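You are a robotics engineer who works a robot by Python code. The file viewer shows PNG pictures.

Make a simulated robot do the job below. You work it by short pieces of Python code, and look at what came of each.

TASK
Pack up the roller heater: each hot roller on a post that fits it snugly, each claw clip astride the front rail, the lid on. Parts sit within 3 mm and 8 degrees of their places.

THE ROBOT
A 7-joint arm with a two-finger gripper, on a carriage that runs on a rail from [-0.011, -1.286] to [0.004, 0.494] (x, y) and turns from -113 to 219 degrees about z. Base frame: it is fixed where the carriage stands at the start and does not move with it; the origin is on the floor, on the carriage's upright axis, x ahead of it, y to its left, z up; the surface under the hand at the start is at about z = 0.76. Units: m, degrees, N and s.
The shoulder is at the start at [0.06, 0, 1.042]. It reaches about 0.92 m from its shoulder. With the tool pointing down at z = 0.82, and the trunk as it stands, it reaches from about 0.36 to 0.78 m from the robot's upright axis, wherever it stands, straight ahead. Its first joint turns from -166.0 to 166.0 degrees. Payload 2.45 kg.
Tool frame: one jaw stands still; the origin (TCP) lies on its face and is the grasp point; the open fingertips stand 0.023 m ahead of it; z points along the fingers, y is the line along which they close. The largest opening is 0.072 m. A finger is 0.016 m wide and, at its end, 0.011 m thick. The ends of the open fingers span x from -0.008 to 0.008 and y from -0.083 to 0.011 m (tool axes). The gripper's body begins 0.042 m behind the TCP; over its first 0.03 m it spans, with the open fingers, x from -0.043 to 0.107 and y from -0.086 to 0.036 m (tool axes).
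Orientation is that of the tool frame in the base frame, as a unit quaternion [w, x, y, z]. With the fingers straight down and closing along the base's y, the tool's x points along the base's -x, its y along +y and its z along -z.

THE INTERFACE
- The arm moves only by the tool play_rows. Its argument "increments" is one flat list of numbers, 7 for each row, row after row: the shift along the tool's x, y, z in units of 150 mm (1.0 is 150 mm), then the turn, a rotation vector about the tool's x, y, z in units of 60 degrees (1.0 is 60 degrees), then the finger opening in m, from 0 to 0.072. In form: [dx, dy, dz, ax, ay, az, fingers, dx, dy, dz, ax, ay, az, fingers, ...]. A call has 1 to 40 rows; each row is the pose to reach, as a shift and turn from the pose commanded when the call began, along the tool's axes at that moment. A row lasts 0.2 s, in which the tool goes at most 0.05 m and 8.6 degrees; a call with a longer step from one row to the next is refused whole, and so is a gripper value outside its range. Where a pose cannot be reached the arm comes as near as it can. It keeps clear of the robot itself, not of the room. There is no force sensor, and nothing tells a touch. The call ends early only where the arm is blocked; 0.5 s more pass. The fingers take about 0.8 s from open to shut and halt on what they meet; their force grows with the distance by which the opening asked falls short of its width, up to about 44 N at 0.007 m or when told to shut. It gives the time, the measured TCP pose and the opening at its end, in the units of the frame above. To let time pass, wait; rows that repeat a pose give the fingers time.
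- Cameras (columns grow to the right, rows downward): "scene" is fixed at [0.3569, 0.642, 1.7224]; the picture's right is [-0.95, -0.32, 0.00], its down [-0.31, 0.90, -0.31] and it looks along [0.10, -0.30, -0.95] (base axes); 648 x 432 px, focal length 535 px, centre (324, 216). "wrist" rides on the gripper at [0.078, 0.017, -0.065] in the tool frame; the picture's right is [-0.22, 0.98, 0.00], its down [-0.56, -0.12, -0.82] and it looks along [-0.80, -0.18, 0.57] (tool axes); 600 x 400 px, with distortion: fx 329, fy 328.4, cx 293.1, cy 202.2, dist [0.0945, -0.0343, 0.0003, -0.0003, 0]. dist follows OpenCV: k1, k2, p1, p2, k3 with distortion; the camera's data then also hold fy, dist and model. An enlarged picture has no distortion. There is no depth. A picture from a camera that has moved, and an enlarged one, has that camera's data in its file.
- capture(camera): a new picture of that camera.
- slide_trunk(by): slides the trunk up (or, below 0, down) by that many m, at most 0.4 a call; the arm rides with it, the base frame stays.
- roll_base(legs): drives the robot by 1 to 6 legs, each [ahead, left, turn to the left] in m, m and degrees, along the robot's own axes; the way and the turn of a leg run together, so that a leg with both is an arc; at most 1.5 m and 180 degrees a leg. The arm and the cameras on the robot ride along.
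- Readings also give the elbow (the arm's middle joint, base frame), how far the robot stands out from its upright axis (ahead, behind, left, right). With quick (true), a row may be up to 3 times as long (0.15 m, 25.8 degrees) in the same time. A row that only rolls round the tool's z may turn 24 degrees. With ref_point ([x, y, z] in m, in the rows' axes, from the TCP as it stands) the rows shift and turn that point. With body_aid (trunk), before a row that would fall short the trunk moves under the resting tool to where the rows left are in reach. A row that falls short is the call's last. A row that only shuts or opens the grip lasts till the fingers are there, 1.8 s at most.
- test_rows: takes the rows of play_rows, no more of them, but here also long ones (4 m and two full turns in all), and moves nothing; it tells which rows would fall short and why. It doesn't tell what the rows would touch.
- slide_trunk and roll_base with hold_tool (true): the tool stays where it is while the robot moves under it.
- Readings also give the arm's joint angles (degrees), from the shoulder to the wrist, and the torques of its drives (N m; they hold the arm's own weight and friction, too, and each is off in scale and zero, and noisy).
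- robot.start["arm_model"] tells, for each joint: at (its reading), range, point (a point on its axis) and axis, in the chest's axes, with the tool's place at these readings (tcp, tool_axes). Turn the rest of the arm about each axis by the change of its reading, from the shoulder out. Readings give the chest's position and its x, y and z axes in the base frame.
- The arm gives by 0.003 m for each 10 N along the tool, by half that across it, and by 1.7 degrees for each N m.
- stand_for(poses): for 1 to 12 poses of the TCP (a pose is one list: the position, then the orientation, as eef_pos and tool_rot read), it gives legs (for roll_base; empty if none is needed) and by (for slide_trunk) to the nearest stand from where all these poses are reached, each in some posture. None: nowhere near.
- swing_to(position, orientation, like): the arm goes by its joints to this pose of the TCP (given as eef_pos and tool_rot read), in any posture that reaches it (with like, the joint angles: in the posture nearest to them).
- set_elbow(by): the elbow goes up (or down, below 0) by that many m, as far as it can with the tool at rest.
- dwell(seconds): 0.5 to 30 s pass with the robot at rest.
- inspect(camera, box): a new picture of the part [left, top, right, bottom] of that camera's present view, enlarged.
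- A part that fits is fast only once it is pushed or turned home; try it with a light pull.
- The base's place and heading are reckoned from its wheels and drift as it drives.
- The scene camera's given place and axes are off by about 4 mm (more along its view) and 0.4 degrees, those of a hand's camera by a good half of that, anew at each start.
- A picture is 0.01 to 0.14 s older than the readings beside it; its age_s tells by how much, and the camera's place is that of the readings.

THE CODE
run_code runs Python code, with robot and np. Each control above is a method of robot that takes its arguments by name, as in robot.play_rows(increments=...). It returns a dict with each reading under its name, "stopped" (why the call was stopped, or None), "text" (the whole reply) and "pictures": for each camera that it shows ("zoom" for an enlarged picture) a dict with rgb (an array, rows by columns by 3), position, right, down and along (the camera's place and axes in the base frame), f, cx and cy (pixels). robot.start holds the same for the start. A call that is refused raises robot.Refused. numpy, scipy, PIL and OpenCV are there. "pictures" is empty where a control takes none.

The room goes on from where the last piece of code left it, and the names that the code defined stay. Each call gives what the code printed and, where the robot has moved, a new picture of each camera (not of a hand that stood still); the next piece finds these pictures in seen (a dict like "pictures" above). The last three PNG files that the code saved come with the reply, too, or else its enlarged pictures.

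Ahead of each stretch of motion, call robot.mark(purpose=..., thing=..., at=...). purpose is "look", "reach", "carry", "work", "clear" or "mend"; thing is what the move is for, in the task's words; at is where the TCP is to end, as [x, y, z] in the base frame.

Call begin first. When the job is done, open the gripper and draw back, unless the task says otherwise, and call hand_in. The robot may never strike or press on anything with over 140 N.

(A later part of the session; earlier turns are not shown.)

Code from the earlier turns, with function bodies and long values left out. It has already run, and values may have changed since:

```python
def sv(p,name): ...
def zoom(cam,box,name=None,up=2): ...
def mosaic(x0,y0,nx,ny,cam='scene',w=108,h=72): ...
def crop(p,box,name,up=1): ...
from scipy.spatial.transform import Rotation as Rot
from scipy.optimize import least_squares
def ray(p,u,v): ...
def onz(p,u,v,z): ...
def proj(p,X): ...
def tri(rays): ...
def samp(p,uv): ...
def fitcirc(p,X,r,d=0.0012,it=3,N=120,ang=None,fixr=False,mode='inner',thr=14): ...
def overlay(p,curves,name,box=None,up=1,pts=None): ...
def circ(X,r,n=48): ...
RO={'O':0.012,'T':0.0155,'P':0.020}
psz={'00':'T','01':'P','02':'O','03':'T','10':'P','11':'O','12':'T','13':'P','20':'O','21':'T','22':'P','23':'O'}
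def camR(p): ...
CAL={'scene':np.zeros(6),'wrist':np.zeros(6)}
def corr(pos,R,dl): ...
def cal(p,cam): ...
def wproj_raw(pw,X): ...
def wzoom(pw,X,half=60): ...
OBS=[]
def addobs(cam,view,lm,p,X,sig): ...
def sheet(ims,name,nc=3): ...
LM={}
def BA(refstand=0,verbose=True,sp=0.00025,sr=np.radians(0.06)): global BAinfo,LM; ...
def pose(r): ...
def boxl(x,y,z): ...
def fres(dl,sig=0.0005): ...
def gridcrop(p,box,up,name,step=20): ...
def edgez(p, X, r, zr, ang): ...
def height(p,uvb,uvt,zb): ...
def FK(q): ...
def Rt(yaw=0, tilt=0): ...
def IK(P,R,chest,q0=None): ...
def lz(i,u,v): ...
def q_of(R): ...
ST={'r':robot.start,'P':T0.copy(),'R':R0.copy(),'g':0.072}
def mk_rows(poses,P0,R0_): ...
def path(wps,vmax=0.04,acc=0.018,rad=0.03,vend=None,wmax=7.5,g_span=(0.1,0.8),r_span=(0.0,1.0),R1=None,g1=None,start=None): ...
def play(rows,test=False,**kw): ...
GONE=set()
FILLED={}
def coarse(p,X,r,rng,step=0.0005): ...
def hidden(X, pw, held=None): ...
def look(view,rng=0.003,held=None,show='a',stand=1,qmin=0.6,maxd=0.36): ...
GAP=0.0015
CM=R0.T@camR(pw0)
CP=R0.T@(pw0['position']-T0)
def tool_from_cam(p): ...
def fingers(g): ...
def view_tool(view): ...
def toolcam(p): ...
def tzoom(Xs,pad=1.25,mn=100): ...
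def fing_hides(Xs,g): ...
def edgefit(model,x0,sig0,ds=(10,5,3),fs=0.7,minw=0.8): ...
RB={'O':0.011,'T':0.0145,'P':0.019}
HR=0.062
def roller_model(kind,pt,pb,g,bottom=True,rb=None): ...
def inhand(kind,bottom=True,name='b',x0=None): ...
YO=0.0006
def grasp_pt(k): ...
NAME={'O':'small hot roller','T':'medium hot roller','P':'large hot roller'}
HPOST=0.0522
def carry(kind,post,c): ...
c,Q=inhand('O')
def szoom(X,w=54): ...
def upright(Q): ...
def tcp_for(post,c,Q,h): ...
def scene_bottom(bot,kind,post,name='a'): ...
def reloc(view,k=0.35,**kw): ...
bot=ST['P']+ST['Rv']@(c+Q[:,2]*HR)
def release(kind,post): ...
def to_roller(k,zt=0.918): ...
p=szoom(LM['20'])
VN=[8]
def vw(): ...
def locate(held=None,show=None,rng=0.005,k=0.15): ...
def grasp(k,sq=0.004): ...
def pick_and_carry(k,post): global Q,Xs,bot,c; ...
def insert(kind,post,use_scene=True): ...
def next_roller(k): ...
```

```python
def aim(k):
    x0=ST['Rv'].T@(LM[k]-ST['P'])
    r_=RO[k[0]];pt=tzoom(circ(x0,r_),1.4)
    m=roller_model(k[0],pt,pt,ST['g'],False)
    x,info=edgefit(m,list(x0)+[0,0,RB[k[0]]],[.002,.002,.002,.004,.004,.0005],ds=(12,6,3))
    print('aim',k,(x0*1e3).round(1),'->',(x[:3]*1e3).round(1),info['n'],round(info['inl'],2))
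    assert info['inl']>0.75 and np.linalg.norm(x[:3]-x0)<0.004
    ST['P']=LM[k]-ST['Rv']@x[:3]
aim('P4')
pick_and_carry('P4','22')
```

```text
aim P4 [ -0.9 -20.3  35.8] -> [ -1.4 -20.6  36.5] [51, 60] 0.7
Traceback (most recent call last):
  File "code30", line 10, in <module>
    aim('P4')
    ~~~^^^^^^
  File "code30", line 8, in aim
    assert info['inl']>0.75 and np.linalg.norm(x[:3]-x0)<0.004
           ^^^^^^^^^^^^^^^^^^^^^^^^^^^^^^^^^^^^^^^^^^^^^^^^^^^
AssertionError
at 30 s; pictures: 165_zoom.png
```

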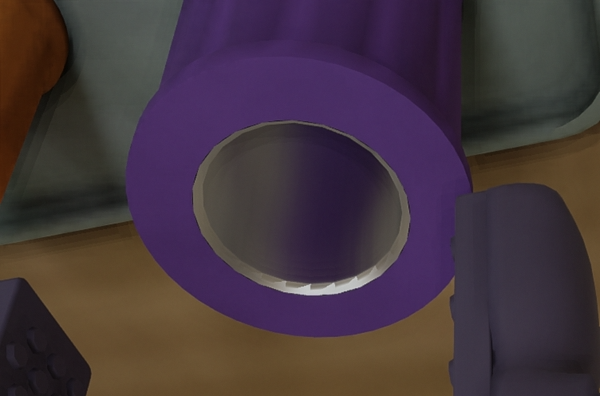

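```python
def aim(k):
    x0=ST['Rv'].T@(LM[k]-ST['P'])
    r_=RO[k[0]];pt=tzoom(circ(x0,r_),1.4)
    m=roller_model(k[0],pt,pt,ST['g'],False)
    x,info=edgefit(m,list(x0)+[0,0,RB[k[0]]],[.002,.002,.002,.004,.004,.0005],ds=(12,6,3))
    print('aim',k,(x0*1e3).round(1),'->',(x[:3]*1e3).round(1),info['n'],round(info['inl'],2))
    assert info['inl']>0.5 and np.linalg.norm(x[:3]-x0)<0.003
    ST['P']=LM[k]-ST['Rv']@(0.7*x[:3]+0.3*x0)
aim('P4')
pick_and_carry('P4','22')
```

```text
aim P4 [ -0.9 -20.3  35.8] -> [ -1.3 -20.6  36.5] [51, 60] 0.72
t=31.5 n=6 pos=[0.6422 0.6251 0.8274] err mm=[-0.2 -1.1  0.5] deg=[ 0.11  0.   -0.23] grip=0.0391 stopped=None
in hand: top [  0.61 -20.71   1.22] tilt [ 0.26 -0.47] bottom [  0.1  -20.99  63.22] rb 19.0 [41, 60] 0.74
t=35.2 n=16 pos=[0.4079 0.2991 0.9297] err mm=[-1.4 -0.7  0.3] deg=[ 0.11  0.   -0.23] grip=0.0391 stopped=None
in hand: top [  0.87 -20.56   0.98] tilt [ 0.2  -0.23] bottom [  0.61 -20.77  62.98] rb 18.73 [41, 60, 20, 10, 50] 0.81
w12 {'03': (0.3, -0.8), '10': (-0.0, -0.8), '13': (-0.0, -0.5), '23': (0.0, -0.9), 'O1': (0.3, -1.0), 'O2': (0.0, -1.0), 'P1': (0.2, -1.0), 'P2': (-0.0, -1.1), 'P3': (0.2, -0.9), 'T2': (0.1, -1.0)}
visual - tracked mm [-0.62  1.58 -0.27] tilt [ 0.12  0.23 -0.07]
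wrist: bottom - post mm [-0.93  1.74  7.99]
scene: bottom - post mm [-1.06  1.68  7.99] 1.0
at 35 s; pictures: scene, wrist, b.png, a.png
```

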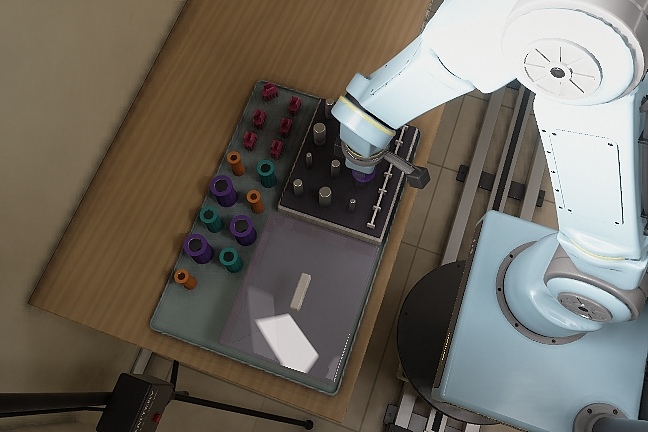

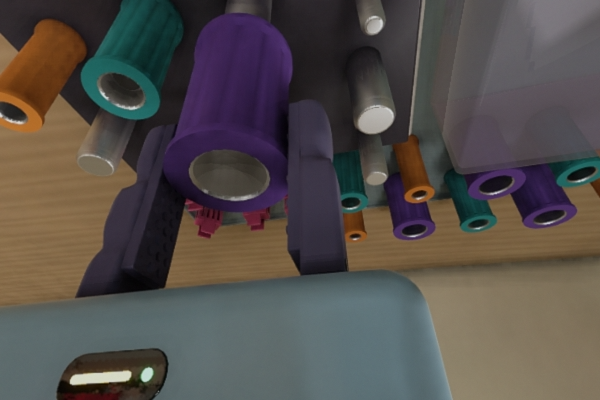

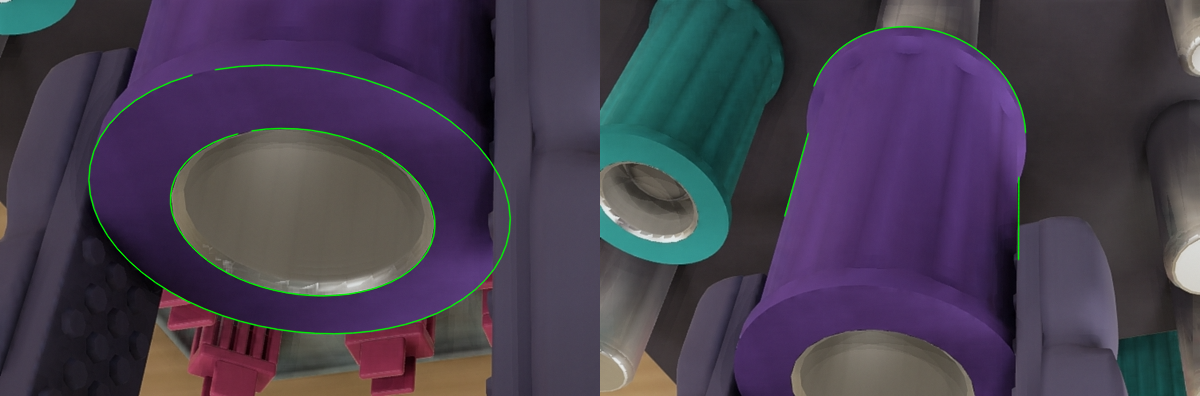

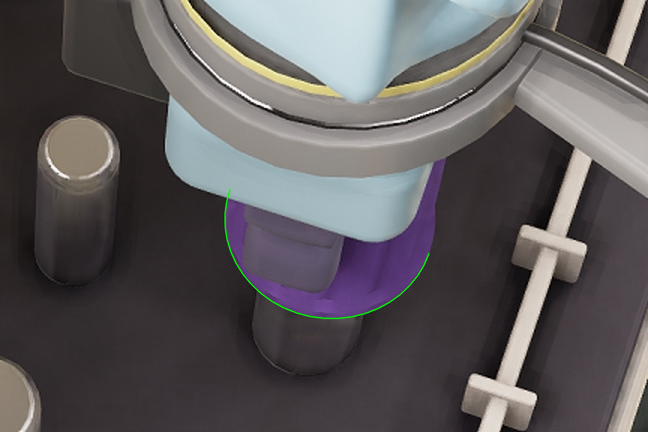

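```python
def cycle(kind,post,k,npost,use_scene=True):
    if insert(kind,post,use_scene):
        release(kind,post);next_roller(k);aim(k);pick_and_carry(k,npost)
    else: print('NOT SEATED')
HANDPIC=[(cal(robot.inspect(camera='scene',box=[330,130,438,202])['pictures']['zoom'],'scene'),ST['P'].copy(),ST['Rv'].copy())]
cycle('P','22','O3','23')
```

```text
t=37.5 n=10 pos=[0.4097 0.298  0.8696] err mm=[ 0.  -1.7  0.8] deg=[ 0.1   0.08 -0.22] grip=0.0391 stopped=None
in hand: top [  0.77 -20.63   1.07] tilt [ 0.34 -0.27] bottom [  0.48 -21.    63.07] rb 18.71 [42, 60, 20, 10, 50] 0.86
w13 {'03': (1.1, -0.1), '10': (1.1, 0.5), '12': (1.4, -0.1), '13': (1.2, -0.3), '23': (1.1, -0.0), 'O2': (0.8, -0.3), 'P2': (0.7, -0.4)}
visual - tracked mm [ 0.86 -0.03  0.11] tilt [ 0.1   0.22 -0.09]
seated: top - post [0.86 0.05 9.64] slip [-0.09 -0.07  0.09] [-0.06, -14.78, -1.55, -4.67, -0.22, -0.45, 0.29]
t=38.2 n=1 pos=[0.41   0.3001 0.8697] err mm=[-0.1 -1.1  0.9] deg=[-0.02  0.08 -0.22] grip=0.046 stopped=None
t=41.3 n=13 pos=[0.6421 0.5597 0.8625] err mm=[-0.3 -1.7 -0.2] deg=[ 0.    0.   -0.23] grip=0.0308 stopped=None
w14 {'O3': (-0.8, 0.2)}
visual - tracked mm [ 1.09 -0.36 -1.62] tilt [ 0.11  0.15 -0.24]
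roller in tool [  1.1 -13.8  34.9]
aim O3 [  1.1 -13.8  34.9] -> [ -0.  -14.2  36.4] [53, 60] 0.96
t=43.0 n=6 pos=[0.6424 0.5585 0.8275] err mm=[ 0.2 -1.7  0.8] deg=[ 0.    0.11 -0.34] grip=0.0232 stopped=None
in hand: top [  1.21 -12.44   1.1 ] tilt [ 0.38 -0.26] bottom [  0.94 -12.85  63.1 ] rb 11.0 [37, 60] 0.97
t=46.2 n=14 pos=[0.4078 0.3469 0.9299] err mm=[-2.4 -0.5  0.7] deg=[ 0.    0.11 -0.23] grip=0.0232 stopped=None
in hand: top [  1.13 -12.47   1.17] tilt [ 0.39 -0.29] bottom [  0.81 -12.89  63.17] rb 10.75 [37, 60, 20, 12, 50] 0.93
w15 {'00': (-1.0, 0.3), '10': (-0.7, 0.4), '11': (-0.7, -0.2), 'O2': (-1.1, -0.8), 'P1': (-1.1, -0.7), 'P2': (-1.3, -1.0), 'P3': (-1.4, -1.1), 'T2': (-1.3, -0.9), 'T3': (-1.5, -1.3)}
visual - tracked mm [-0.8   0.55  0.13] tilt [ 0.11  0.27 -0.21]
wrist: bottom - post mm [-0.74  0.32  8.12]
scene: bottom - post mm [-0.72  0.36  8.12] 0.8166666666666667
at 46 s; pictures: scene, wrist, b.png, a.png
```

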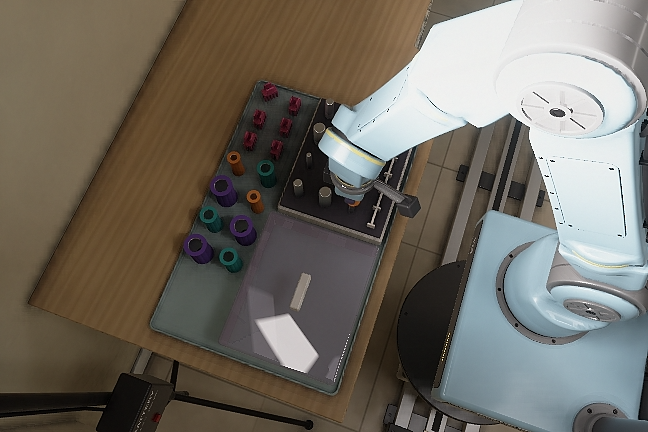

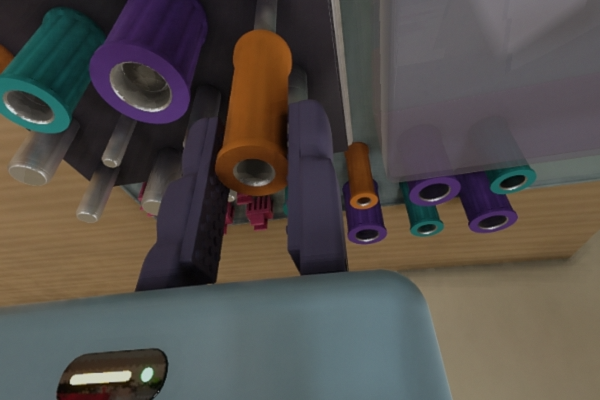

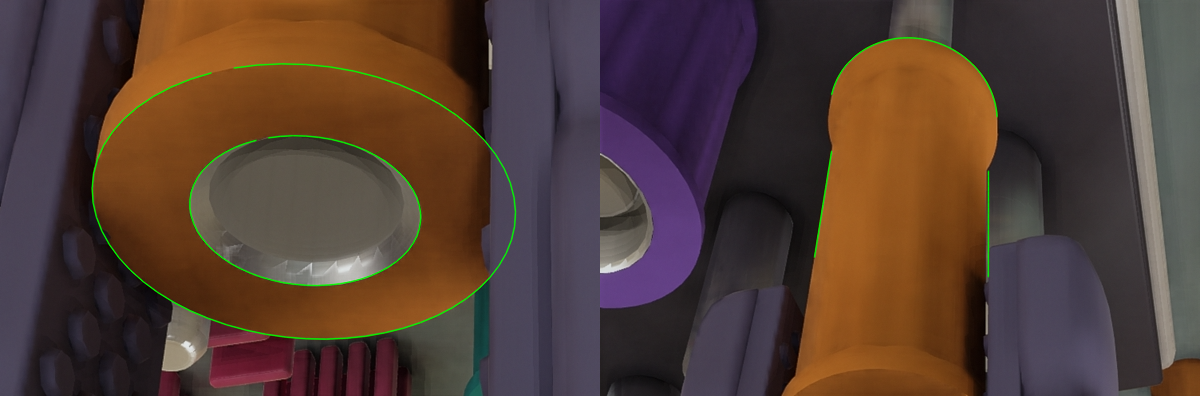

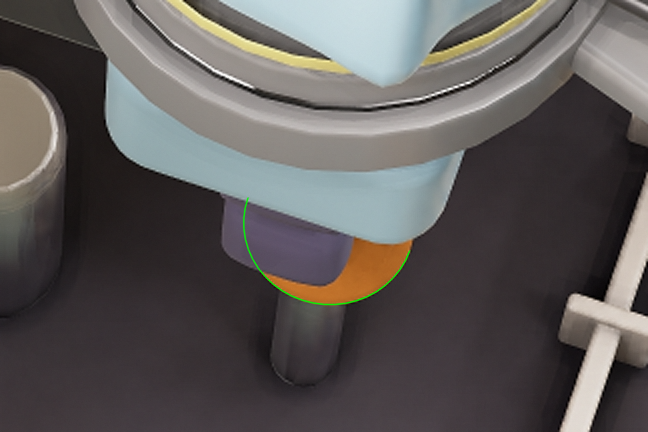

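```python
def insert(kind,post,use_scene=True):
    off=((bot+Xs)/2 if use_scene else bot)-LM[post]
    assert np.linalg.norm(off[:2])<0.005 and 0.004<off[2]<0.014
    P=ST['P']-[off[0],off[1],0]
    rows=path([P-[0,0,off[2]-0.004],P-[0.0004,0,off[2]+HPOST+0.0002]],rad=0.003,vmax=0.013,acc=0.006,vend=[(0,0.014,0.0042),(-0.003,0,0.003)])
    r=play(rows);Pk=ST['P'].copy()
    c2,Q2=inhand(kind,x0=c)
    n=locate(held=RO[kind],k=0)
    top=(ST['P']+ST['Rv']@c2-LM[post])*1e3;print('seated: top - post',top.round(2),'slip',((c2-c)*1e3).round(2),r['joint torques'])
    ST['P']=(ST['P']+Pk)/2
    return r['stopped'] is None and abs(top[2]-9.8)<1.6 and np.linalg.norm(c2-c)<0.0015
cycle('O','23','P3','10')
```

```text
t=48.5 n=10 pos=[0.4107 0.3449 0.8696] err mm=[ 1.  -2.7  0.8] deg=[-0.02  0.07 -0.2 ] grip=0.0232 stopped=None
in hand: top [  1.09 -12.48   1.2 ] tilt [ 0.2  -0.18] bottom [  0.89 -12.7   63.2 ] rb 10.73 [37, 60, 20, 12, 50] 0.92
w16 {'11': (1.8, -1.4), 'O2': (2.5, 0.2), 'P2': (2.5, 0.8), 'T3': (2.5, 1.4)}
visual - tracked mm [ 0.7  -0.98  0.48] tilt [ 0.15  0.29 -0.23]
seated: top - post [ 0.28 -0.71  9.97] slip [-0.04 -0.02  0.03] [2.38, -15.55, -3.8, -3.69, -0.15, -0.53, 0.29]
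t=49.1 n=1 pos=[0.4104 0.3469 0.87  ] err mm=[ 0.3 -1.7  0.9] deg=[-0.02  0.07 -0.2 ] grip=0.0301 stopped=None
t=52.0 n=12 pos=[0.6414 0.5095 0.8653] err mm=[-0.7 -1.9  2.6] deg=[ 0.11  0.11 -0.34] grip=0.047 stopped=None
w17 {'P3': (0.1, 0.6)}
visual - tracked mm [ 1.1  -0.66  0.29] tilt [ 0.16  0.24 -0.2 ]
roller in tool [  0.8 -21.5  36.8]
aim P3 [  0.8 -21.5  36.8] -> [ -0.  -21.9  37.9] [54, 60] 0.86
t=53.7 n=6 pos=[0.6429 0.5078 0.8261] err mm=[ 0.8 -2.5 -0.6] deg=[0.11 0.11 0.11] grip=0.039 stopped=None
in hand: top [  0.09 -20.82  -0.37] tilt [ 0.08 -0.42] bottom [ -0.37 -20.91  61.63] rb 19.0 [41, 60] 0.8
t=57.2 n=15 pos=[0.4581 0.1858 0.9284] err mm=[-0.6 -2.   0.7] deg=[-0.11 -0.23  0.11] grip=0.039 stopped=None
in hand: top [  0.3  -20.58  -0.58] tilt [ 0.07 -0.19] bottom [  0.09 -20.65  61.42] rb 18.74 [41, 60, 20, 8, 50] 0.85
w18 {'01': (-0.5, 0.3), '02': (-1.0, -0.0), '11': (-0.2, 0.1), 'O1': (-1.3, -0.0), 'T1': (-1.0, -0.1)}
visual - tracked mm [ 0.66 -0.56  0.27] tilt [-0.    0.12  0.15]
wrist: bottom - post mm [ 0.58 -0.45  8.48]
scene: bottom - post mm [ 0.89 -0.14  8.48] 1.0
at 57 s; pictures: scene, wrist, b.png, a.png
```

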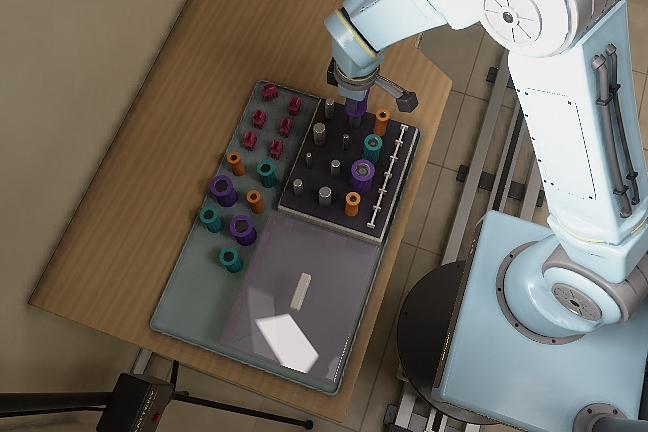

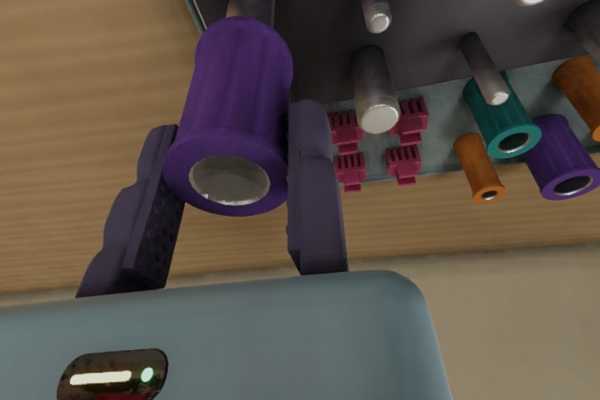

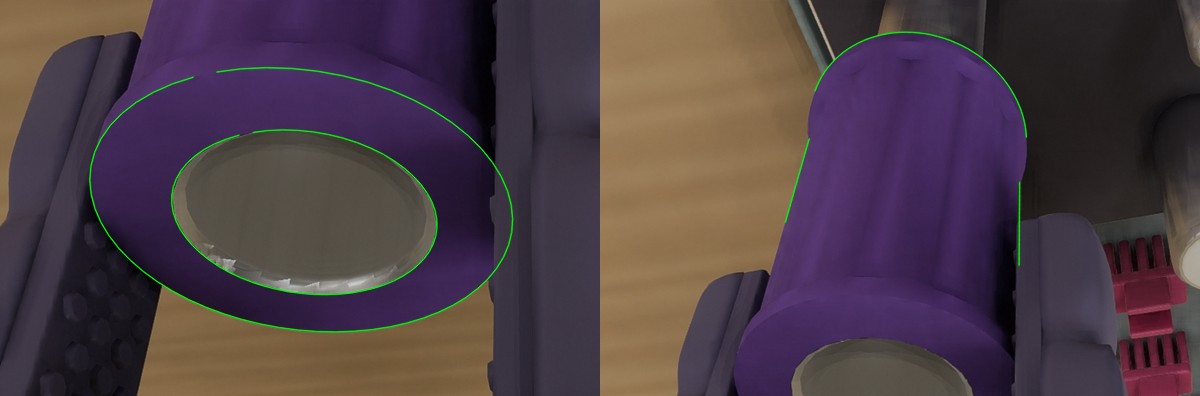

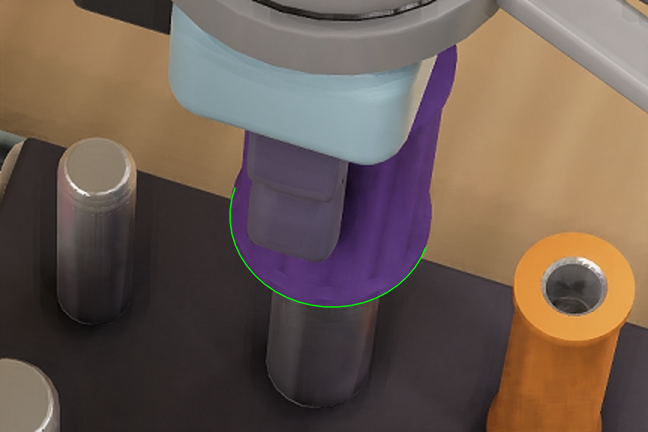

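```python
HANDPIC.append((cal(robot.inspect(camera='scene',box=[320,50,428,122])['pictures']['zoom'],'scene'),ST['P'].copy(),ST['Rv'].copy()))
cycle('P','10','O2','11')
```

```text
t=59.3 n=10 pos=[0.457  0.1854 0.8679] err mm=[-1.3 -2.1  0.8] deg=[-0.23 -0.25  0.09] grip=0.039 stopped=None
in hand: top [  0.26 -20.61  -0.53] tilt [ 0.13 -0.24] bottom [  0.   -20.75  61.46] rb 18.71 [41, 60, 20, 8, 50] 0.88
w19 {'00': (0.9, -0.0), '01': (0.7, 0.0), '02': (0.6, 0.3), '11': (0.4, 0.3), 'O1': (0.3, 0.0), 'T1': (0.2, 0.0)}
visual - tracked mm [0.27 0.14 0.03] tilt [-0.12 -0.    0.2 ]
seated: top - post [-0.28 -0.04  9.55] slip [-0.04 -0.03  0.05] [0.35, -16.73, -2.73, -4.36, -0.13, -0.22, 0.42]
t=60.0 n=1 pos=[0.4572 0.1892 0.8669] err mm=[-1.2  0.1 -0.2] deg=[-0.23 -0.25  0.09] grip=0.0461 stopped=None
t=62.5 n=10 pos=[0.5808 0.3848 0.8629] err mm=[ 0.9 -2.9  0.2] deg=[-0.23 -0.23  0.  ] grip=0.0311 stopped=None
w20 {'O2': (0.1, 0.9), 'P2': (0.1, 1.1), 'T1': (0.1, 0.8), 'T2': (0.3, 1.1)}
visual - tracked mm [-0.3  -0.39 -0.94] tilt [-0.17 -0.02  0.14]
roller in tool [ -0.2 -13.5  35.6]
aim O2 [ -0.2 -13.5  35.6] -> [ -0.3 -13.6  35.7] [51, 60] 0.98
t=64.6 n=6 pos=[0.5787 0.3851 0.826 ] err mm=[-1.1 -1.4 -0.8] deg=[-0.23 -0.23  0.  ] grip=0.0231 stopped=None
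in hand: top [ -0.33 -12.69  -0.25] tilt [-0.47 -0.06] bottom [ -0.4  -12.19  61.74] rb 11.0 [37, 60] 0.98
t=67.2 n=11 pos=[0.457  0.2344 0.9286] err mm=[-1.4 -1.3  0.7] deg=[-0.23 -0.34  0.11] grip=0.0231 stopped=None
in hand: top [ -0.27 -12.64  -0.32] tilt [-0.4   0.06] bottom [ -0.21 -12.21  61.68] rb 10.76 [37, 60, 20, 10, 50] 0.94
w21 {'02': (-0.9, 0.1), '03': (-1.1, -0.2), '12': (-0.4, 0.4), 'O1': (-1.8, -0.1), 'P1': (-1.9, -0.4), 'T1': (-1.2, -0.1)}
visual - tracked mm [-0.3   0.11  0.14] tilt [-0.14 -0.01  0.25]
wrist: bottom - post mm [-0.35  0.39  8.25]
scene: bottom - post mm [-0.46  0.57  8.25] 0.9333333333333333
at 67 s; pictures: scene, wrist, b.png, a.png
```

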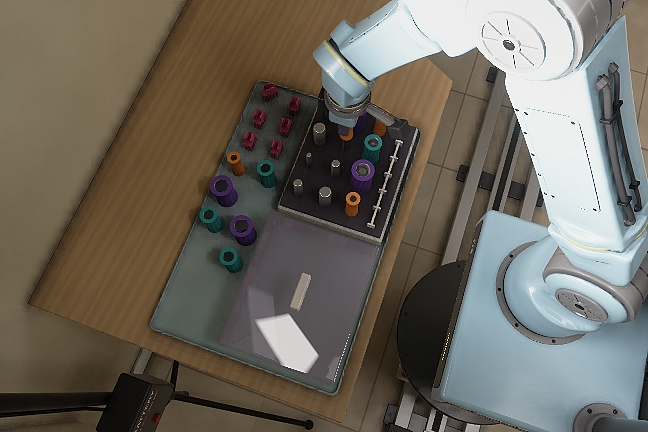

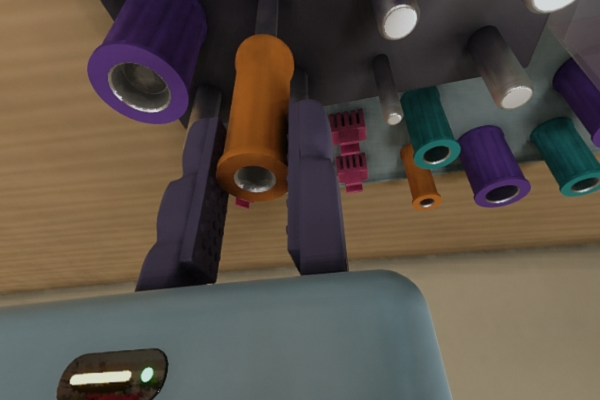

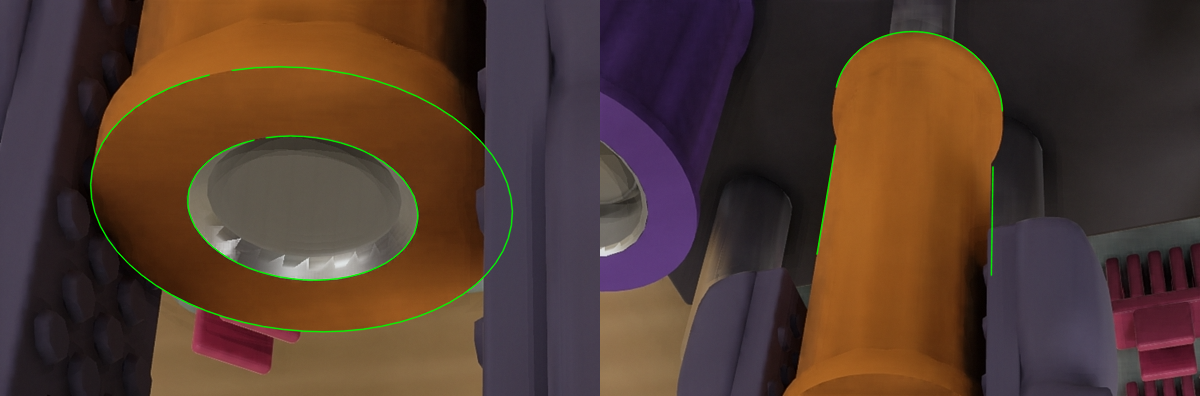

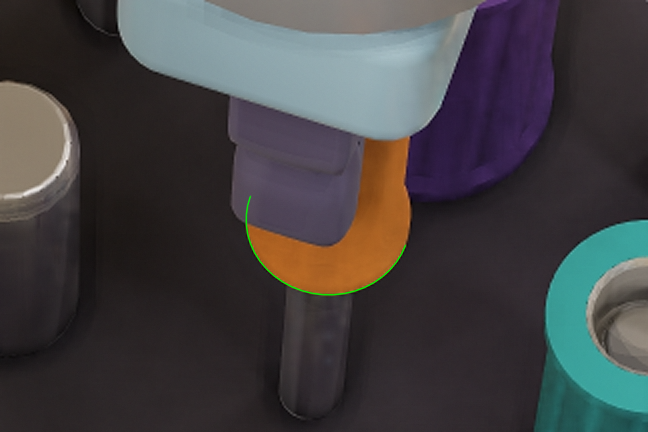

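```python
cycle('O','11','T1','12')
```

```text
t=69.4 n=10 pos=[0.4573 0.2334 0.8678] err mm=[-0.8 -2.   0.4] deg=[-0.21 -0.34 -0.04] grip=0.0231 stopped=None
in hand: top [ -0.23 -12.56  -0.35] tilt [-0.03  0.1 ] bottom [ -0.13 -12.53  61.65] rb 10.68 [36, 60, 20, 10, 34] 0.93
w22 {'02': (-1.4, -1.1), '12': (-0.9, -0.9), 'T1': (-1.6, -1.3)}
visual - tracked mm [ 1.13  0.75 -0.63] tilt [-0.2  -0.22  0.22]
seated: top - post [0.84 0.52 9.06] slip [ 0.04  0.08 -0.03] [0.93, -15.08, -2.2, -3.39, -0.22, -0.18, 0.3]
t=70.1 n=1 pos=[0.4575 0.2369 0.8652] err mm=[-1.2 -0.4 -1.9] deg=[-0.21 -0.23 -0.04] grip=0.0299 stopped=None
t=72.2 n=8 pos=[0.5793 0.3307 0.8611] err mm=[-0.4 -2.6 -1.6] deg=[ 0.34 -0.23  0.11] grip=0.038 stopped=None
w23 {'P1': (1.0, -0.7), 'T1': (0.6, -0.9), 'T2': (0.9, -0.5)}
visual - tracked mm [ 0.43  0.13 -1.83] tilt [ 0.34 -0.07  0.15]
roller in tool [  0.5 -18.   34.6]
aim T1 [  0.5 -18.   34.6] -> [  0.1 -18.2  35.1] [54, 60] 0.96
t=73.9 n=6 pos=[0.5799 0.3297 0.8289] err mm=[ 0.2 -2.4  2.2] deg=[ 0.34 -0.23  0.11] grip=0.0301 stopped=None
in hand: top [  0.2  -16.61  -0.53] tilt [2.36 0.36] bottom [  0.59 -19.16  61.42] rb 14.5 [26, 34] 0.58
t=76.2 n=9 pos=[0.4585 0.2944 0.9295] err mm=[-0.6 -1.1  1.9] deg=[ 0.34 -0.23  0.11] grip=0.0301 stopped=None
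in hand: top [ -2.8  -17.65   4.23] tilt [-0.95  1.91] bottom [ -0.74 -16.62  66.19] rb 14.38 [25, 55, 20, 10, 50] 0.72
w24 {'00': (0.5, 1.1), '03': (0.4, 1.1), 'O1': (0.5, 1.1), 'P1': (0.5, 1.1), 'P2': (0.5, 1.1), 'T2': (0.5, 1.1)}
visual - tracked mm [0.77 0.09 1.08] tilt [0.32 0.03 0.08]
wrist: bottom - post mm [1.68 0.4  4.26]
scene: bottom - post mm [ 1.3  -0.07  4.26] 0.8166666666666667
at 76 s; pictures: scene, wrist, b.png, a.png
```

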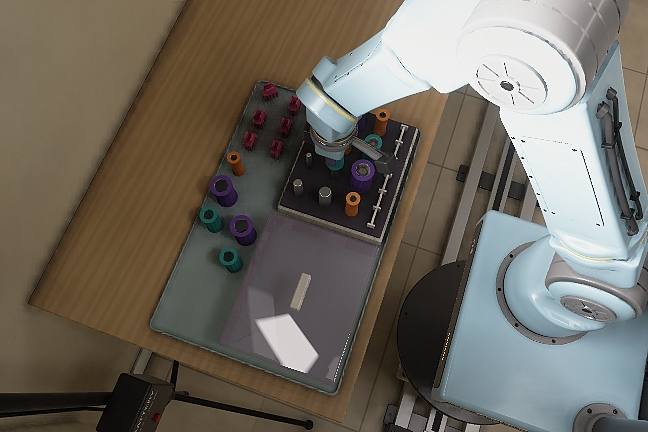

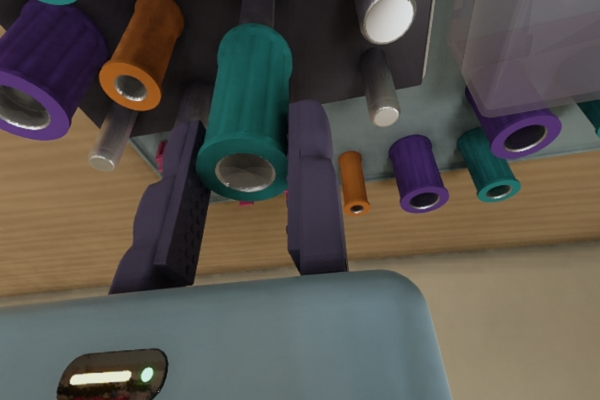

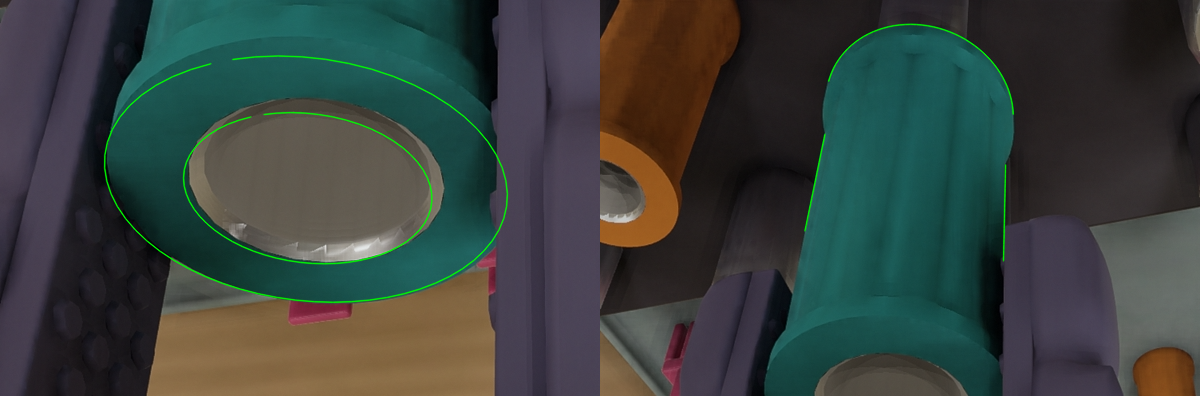

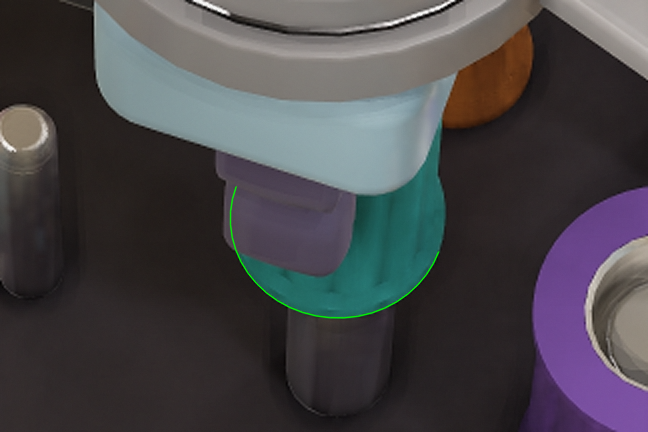

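```python
def inhand(kind,bottom=True,name='b',x0=None):
    r=RO[kind];g=2*r;c=np.array([0,-r-YO,0.0]) if x0 is None else np.array(x0)
    pt=tzoom(circ(c,r),1.5);pb=tzoom(np.vstack([circ(c+[0,0,HR],r),circ(c+[0,0,0.025],r)]),1.25)
    sig=[.002,.001,.002,.02,.02,.0005];best=None
    for dz in (0,-0.0015,0.0015,-0.003,0.003):
        m=roller_model(kind,pt,pb,g,False)
        try: x,info=edgefit(m,list(c+[0,0,dz])+[0,0,RB[kind]-.0002],sig,ds=(15,8,4,3))
        except Exception: continue
        sc=info['inl']*sum(info['n'])
        if best is None or sc>best[0]: best=(sc,x,info,m)
    _,x,info,m=best
    if bottom:
        m=roller_model(kind,pt,pb,g,True);x[3:5]=0
        x,info=edgefit(m,x,sig,ds=(12,8,5,3))
    Q=Rot.from_rotvec([x[3],x[4],0]).as_matrix();bot=x[:3]+Q[:,2]*HR
    print('in hand: top',(x[:3]*1e3).round(2),'tilt',np.degrees(x[3:5]).round(2),'bottom',(bot*1e3).round(2),'rb',round(x[5]*1e3,2),info['n'],round(info['inl'],2))
    cs=m(x);sheet([overlay(p,[X for q,X,t,v in cs if q is p],None) for p in (pt,pb)],name,2)
    return x[:3],Q
c,Q=inhand('T')
bot=ST['P']+ST['Rv']@(c+Q[:,2]*HR);print('wrist: bottom - post mm',((bot-LM['12'])*1e3).round(2))
Xs=scene_bottom(bot,'T','12')
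sheet([overlay(h[0],[],None) for h in HANDPIC],'c',2)
```

```text
in hand: top [ -0.43 -15.98   2.77] tilt [0.44 0.08] bottom [ -0.34 -16.46  64.77] rb 14.38 [37, 60, 20, 11, 50] 0.96
wrist: bottom - post mm [1.28 0.56 5.68]
scene: bottom - post mm [1.13 0.5  5.68] 0.8166666666666667
at 76 s; pictures: b.png, a.png, c.png
```

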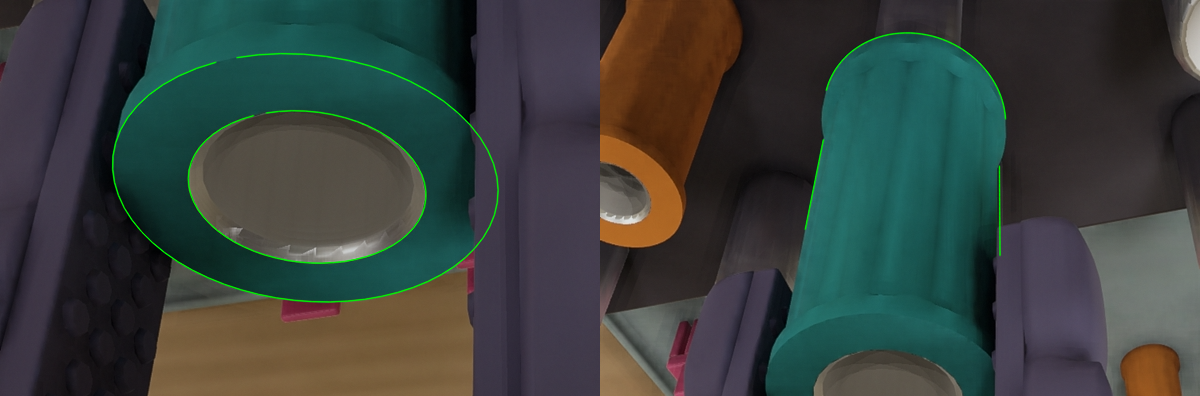

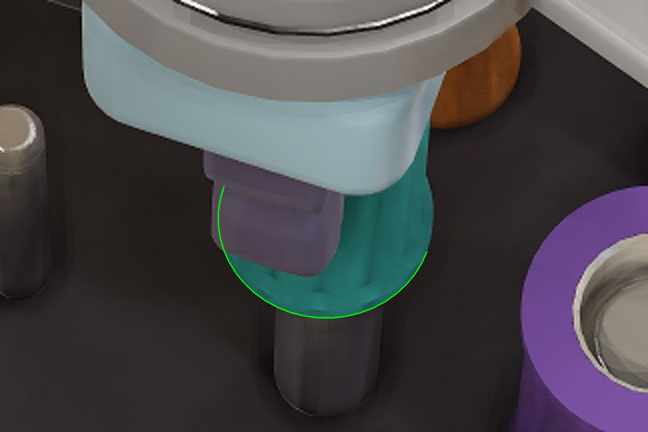

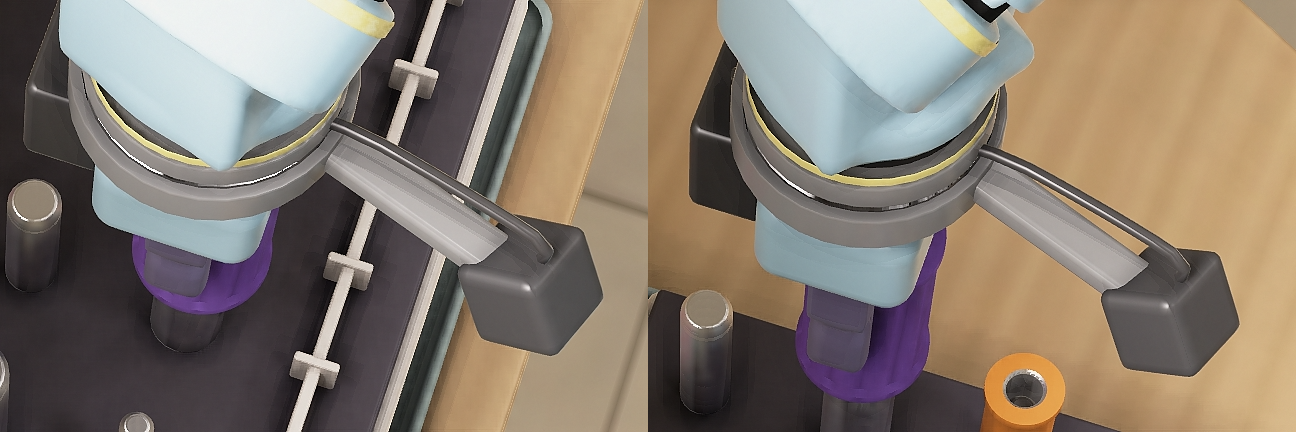

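```python
def pick_and_carry(k,post):
    global c,Q,bot,Xs
    kind=k[0];assert psz[post]==kind and post not in FILLED
    r=grasp(k)
    assert abs(r['gripper_width']-2*RO[kind]+0.0007)<0.003,'grip width'
    c,Q=inhand(kind,bottom=False)
    assert abs(c[0])<0.004 and abs(c[2])<0.005
    carry(kind,post,c)
    c,Q=inhand(kind,x0=c)
    locate(held=RO[kind])
    bot=ST['P']+ST['Rv']@(c+Q[:,2]*HR);print('wrist: bottom - post mm',((bot-LM[post])*1e3).round(2))
    try: Xs=scene_bottom(bot,kind,post)
    except Exception as e: print('scene fit failed');Xs=bot
cycle('T','12','P2','13')
```

```text
t=78.3 n=9 pos=[0.4566 0.2923 0.871 ] err mm=[-1.6 -2.8  0.4] deg=[ 0.3  -0.23  0.1 ] grip=0.0301 stopped=None
in hand: top [ -0.38 -16.01   2.71] tilt [0.49 0.13] bottom [ -0.23 -16.54  64.71] rb 14.14 [38, 60, 6, 11, 36] 0.87
w25 {'00': (-1.2, -0.5), '03': (-0.9, -0.3), '13': (-1.3, -0.1), 'T2': (-0.6, 0.1)}
visual - tracked mm [-0.19 -0.11  0.02] tilt [ 0.22 -0.08  0.15]
seated: top - post [-0.35  0.02  9.69] slip [ 0.05 -0.03 -0.06] [0.1, -16.22, -2.44, -3.02, -0.14, -0.01, 0.35]
t=78.9 n=1 pos=[0.456  0.2949 0.8702] err mm=[-2.1 -1.6 -0.4] deg=[ 0.3  -0.23  0.1 ] grip=0.0375 stopped=None
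t=81.4 n=10 pos=[0.5786 0.4488 0.8635] err mm=[-1.3 -4.9  0.7] deg=[ 0.23 -0.23  0.11] grip=0.0471 stopped=None
w26 {'P2': (0.6, 0.3), 'T3': (0.6, -0.3)}
visual - tracked mm [-0.89 -1.88  0.27] tilt [ 0.3  -0.2   0.07]
roller in tool [ -0.9 -20.4  36.8]
aim P2 [ -0.9 -20.4  36.8] -> [ -1.1 -20.5  37.1] [52, 60] 0.85
t=83.3 n=6 pos=[0.5803 0.4524 0.8272] err mm=[ 0.2 -0.1  0.6] deg=[ 0.23 -0.34  0.11] grip=0.0392 stopped=None
in hand: top [ -0.72 -20.86   1.33] tilt [-0.31 -0.04] bottom [ -0.76 -20.53  63.33] rb 18.8 [39, 60] 0.85
t=85.7 n=10 pos=[0.4573 0.3565 0.9291] err mm=[-1.   0.8 -0.3] deg=[0.   0.11 0.11] grip=0.0392 stopped=None
in hand: top [ -0.41 -20.65   1.03] tilt [-0.26  0.33] bottom [ -0.05 -20.37  63.03] rb 18.77 [41, 60, 20, 8, 50] 0.85
w27 {'01': (-0.4, 0.6), 'T2': (-1.5, -0.5), 'T3': (-1.2, -0.9)}
visual - tracked mm [ 0.19  2.1  -1.05] tilt [0.09 0.24 0.08]
wrist: bottom - post mm [-0.73  2.7   7.25]
scene: bottom - post mm [-0.81  2.69  7.25] 0.7833333333333333
at 86 s; pictures: scene, wrist, b.png, a.png
```

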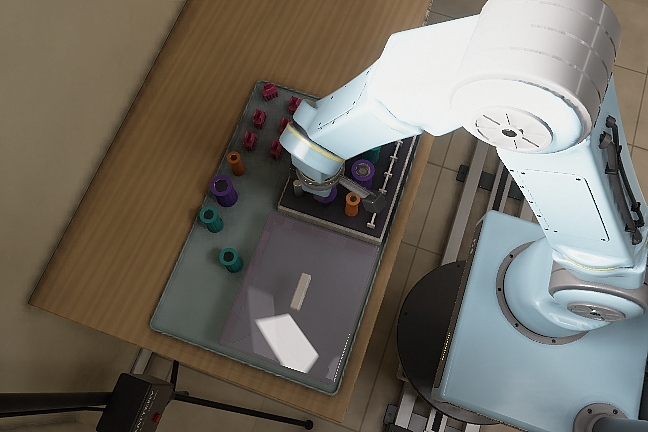

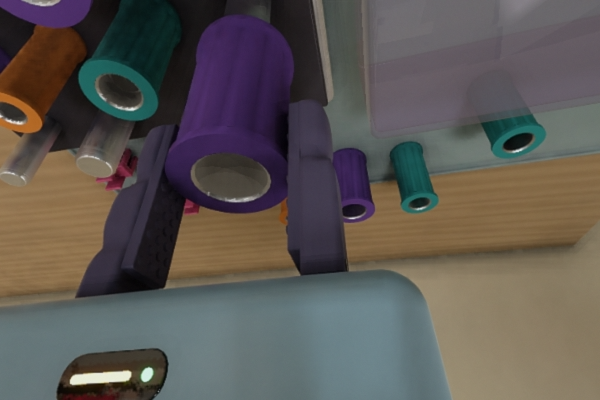

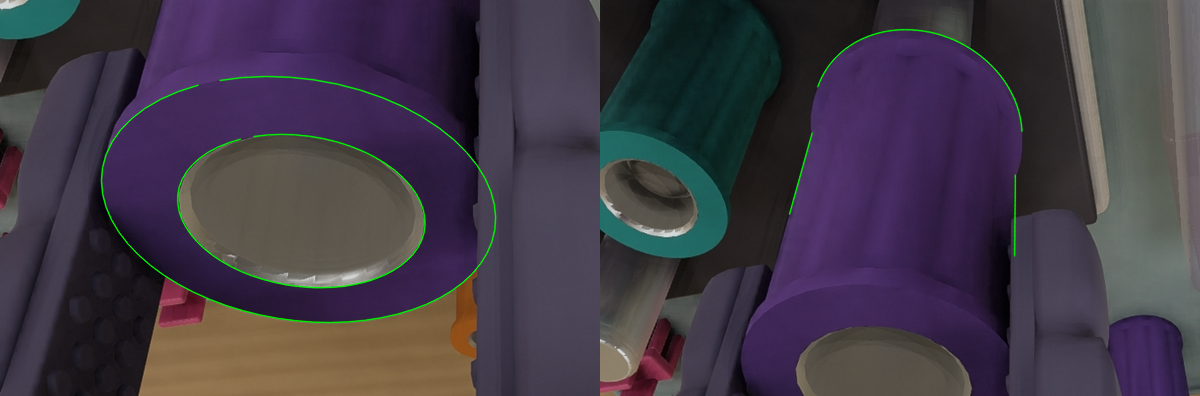

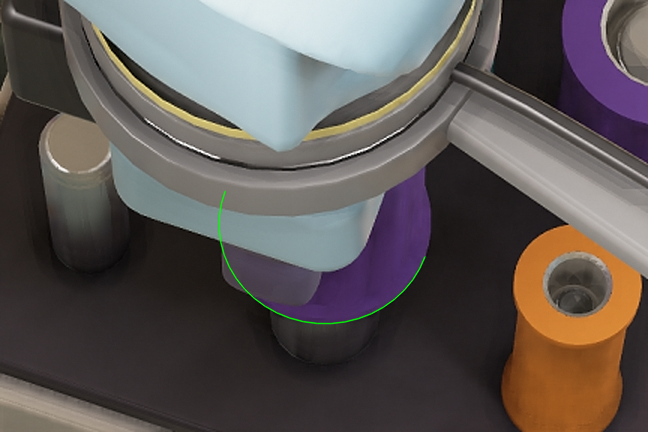

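```python
BA(refstand=1,sp=0.001,sr=np.radians(0.18))
def pnp(view):
    obs=[o for o in OBS if o[1]==view];P0,Q0=corr(obs[0][3],obs[0][4],CAL['wrist'])
    Pt,Qt=corr(CP,CM,CAL['wrist'])
    X=np.array([LM[o[2]] for o in obs]);xy=np.array([o[5] for o in obs]);sg=np.array([o[6] for o in obs])[:,None]
    def tool(e):
        P,Q=corr(P0,Q0,e);R=Q@Qt.T;return P-R@Pt,R
    def f(e):
        P,Q=corr(P0,Q0,e);Y=(X-P)@Q;r=((Y[:,:2]/Y[:,2:]-xy)/sg).ravel();r=r/(1+(r/3)**2)**0.25
        T,R=tool(e)
        return np.r_[r,e[:3]/0.001,e[3:]/np.radians(0.18),(T-ST['P'])/0.002,Rot.from_matrix(R@ST['R'].T).as_rotvec()/np.radians(0.3)]
    o=least_squares(f,np.zeros(6),x_scale=1e-3);return (*tool(o.x),np.sqrt((o.fun[:-12]**2).mean()))
def locate(held=None,show=None,rng=0.005,k=0.15):
    v=vw();o=look(v,held=held,show=show,rng=rng)
    if len(o)==0: print('NO LANDMARKS');ST['Rv']=ST['R'];return 0
    P,R,rms=pnp(v);d=Rot.from_matrix(R@ST['R'].T).as_rotvec()
    print('visual - tracked mm',((P-ST['P'])*1e3).round(2),'tilt',np.degrees(d).round(2),'rms',round(rms,2))
    ST['Rv']=R;ST['P']=P;ST['R']=Rot.from_rotvec(d*k).as_matrix()@ST['R'];return len(o)
def note_seated(only=None):
    for post,kind in FILLED.items():
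        nm=kind+post
        if (only and post not in only) or (not only and nm in LM): continue
        X=LM[post]+[0,0,0.0098];p=szoom(X,72)
        try: X1,r1,q,_=fitcirc(p,X,RO[kind],d=0.002)
        except Exception: continue
        ok=q>0.75 and abs(r1-RO[kind])<0.0003
        print(nm,((X1-X)*1e3).round(2),round(r1*1e3,2),round(q,2),ok)
        if ok: LM[nm]=X1
if insert('P','13'):
    release('P','13');next_roller('T2');note_seated()
```

```text
scene [ 0.7376 -1.2721  3.5037] [-0.3451  0.037  -0.3005]
wrist [1.8923 2.3121 2.9143] [0.188  0.0441 0.1103] sd [0.3606 0.358  0.8591] [0.0617 0.0727 0.0597]
grid [ 0.5086  0.167  -0.0028  0.05    0.0559  0.858   0.8261] sd [0.0007 0.0005 0.0013 0.0001 0.0001 0.0007 0.0007]
stand [0.0008 0.001  0.0003]
s0 23 rms 0.46 [0. 0. 0.] [0. 0. 0.]
w0 14 rms 0.36 [ 0.07 -0.33  0.27] [ 0.105 -0.022 -0.033]
w09 9 rms 0.55 [-0.09 -0.7   0.99] [0.075 0.074 0.085]
w1 7 rms 0.13 [-0.56 -0.34 -0.11] [-0.005 -0.124 -0.01 ]
w10 5 rms 0.94 [0.38 0.2  0.6 ] [ 0.001  0.097 -0.082]
w11 1 rms 0.05 [-0.97 -0.28 -0.23] [ 0.024 -0.072 -0.016]
w12 10 rms 0.66 [0.64 0.01 0.1 ] [ 0.031  0.042 -0.02 ]
w13 7 rms 0.87 [-0.21 -0.71 -1.02] [-0.012  0.004 -0.017]
w14 1 rms 0.02 [0.1  0.41 0.13] [-0.031  0.008 -0.001]
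w15 9 rms 0.31 [ 1.09  0.74 -0.33] [ 0.05  -0.056  0.01 ]
w16 4 rms 0.24 [ 0.26 -0.79  0.25] [ 0.041 -0.084 -0.018]
w17 1 rms 0.02 [-0.4   0.06 -0.05] [-0.003 -0.029 -0.009]
w18 5 rms 0.6 [-0.28  0.3  -0.2 ] [ 0.034 -0.032  0.165]
w19 6 rms 0.58 [-0.37 -0.48  0.19] [-0.006  0.098  0.061]
w2 2 rms 0.14 [ 1.12  0.56 -0.45] [-0.042  0.06  -0.045]
w20 4 rms 0.08 [-0.77  0.    0.52] [ 0.039 -0.073 -0.014]
w21 6 rms 0.7 [-0.67  0.37 -0.23] [-0.064  0.056  0.073]
w22 3 rms 0.4 [0.6  0.36 0.05] [-0.077  0.089 -0.053]
w23 3 rms 0.08 [ 0.53 -0.52 -0.04] [ 0.051  0.043 -0.007]
w24 6 rms 0.14 [-1.04 -0.05 -0.16] [ 0.024 -0.021 -0.01 ]
w25 4 rms 0.75 [0.46 0.61 1.24] [ 0.03   0.007 -0.043]
w26 2 rms 0.14 [-0.16  0.09 -1.45] [ 0.027 -0.014  0.009]
w27 3 rms 0.11 [ 0.05  0.41 -0.64] [-0.036  0.017  0.077]
w4 8 rms 0.8 [-0.25 -0.48 -0.06] [-0.052 -0.012  0.037]
w5 8 rms 0.68 [-0.03  0.77 -0.76] [ 0.013 -0.072  0.035]
w6 4 rms 1.06 [-0.09 -0.36  0.76] [-0.067 -0.019 -0.103]
w7 3 rms 0.12 [0.68 0.15 0.59] [ 0.004 -0.029  0.019]
t=87.9 n=10 pos=[0.457  0.3529 0.8704] err mm=[-1.9 -2.2  1.7] deg=[-0.13 -0.04 -0.01] grip=0.0392 stopped=None
in hand: top [ -0.44 -20.66   1.06] tilt [-0.2   0.32] bottom [ -0.09 -20.45  63.06] rb 18.74 [40, 60, 20, 8, 50] 0.87
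w28 {'01': (-0.3, 0.1), '03': (0.2, -0.3)}
visual - tracked mm [-0.21 -0.49  0.09] tilt [-0.04  0.02  0.02] rms 0.19
seated: top - post [ 0.07 -0.89  9.7 ] slip [-0.03 -0.02  0.03] [1.38, -15.64, -2.47, -3.32, -0.15, -0.07, 0.37]
t=88.6 n=1 pos=[0.4571 0.3523 0.8702] err mm=[-1.7 -4.1  1.5] deg=[-0.13 -0.04 -0.01] grip=0.046 stopped=None
t=91.0 n=10 pos=[0.6417 0.446  0.8616] err mm=[-0.3 -3.1 -1. ] deg=[0.   0.11 0.11] grip=0.0379 stopped=None
w29 {'P1': (-1.0, 0.5), 'T2': (-0.9, 0.0)}
visual - tracked mm [ 0.13 -1.35 -0.74] tilt [0.09 0.09 0.11] rms 0.05
roller in tool [  0.1 -16.3  35.7]
O20 [-0.1  -2.18  0.  ] 10.68 0.43 False
T21 [ 0.04 -0.65  0.  ] 12.82 0.28 False
P22 [ 0.08 -0.04  0.  ] 16.8 0.42 False
O23 [0.09 0.57 0.  ] 8.85 0.41 False
P10 [-0.3  -1.73  0.  ] 18.51 0.33 False
O11 [-0.1  -0.84  0.  ] 9.91 0.18 False
T12 [ 0.34 -0.14  0.  ] 12.57 0.3 False
P13 [ 0.09 -0.16  0.  ] 16.69 0.31 False
at 91 s; pictures: scene, wrist, b.png, a.png
```

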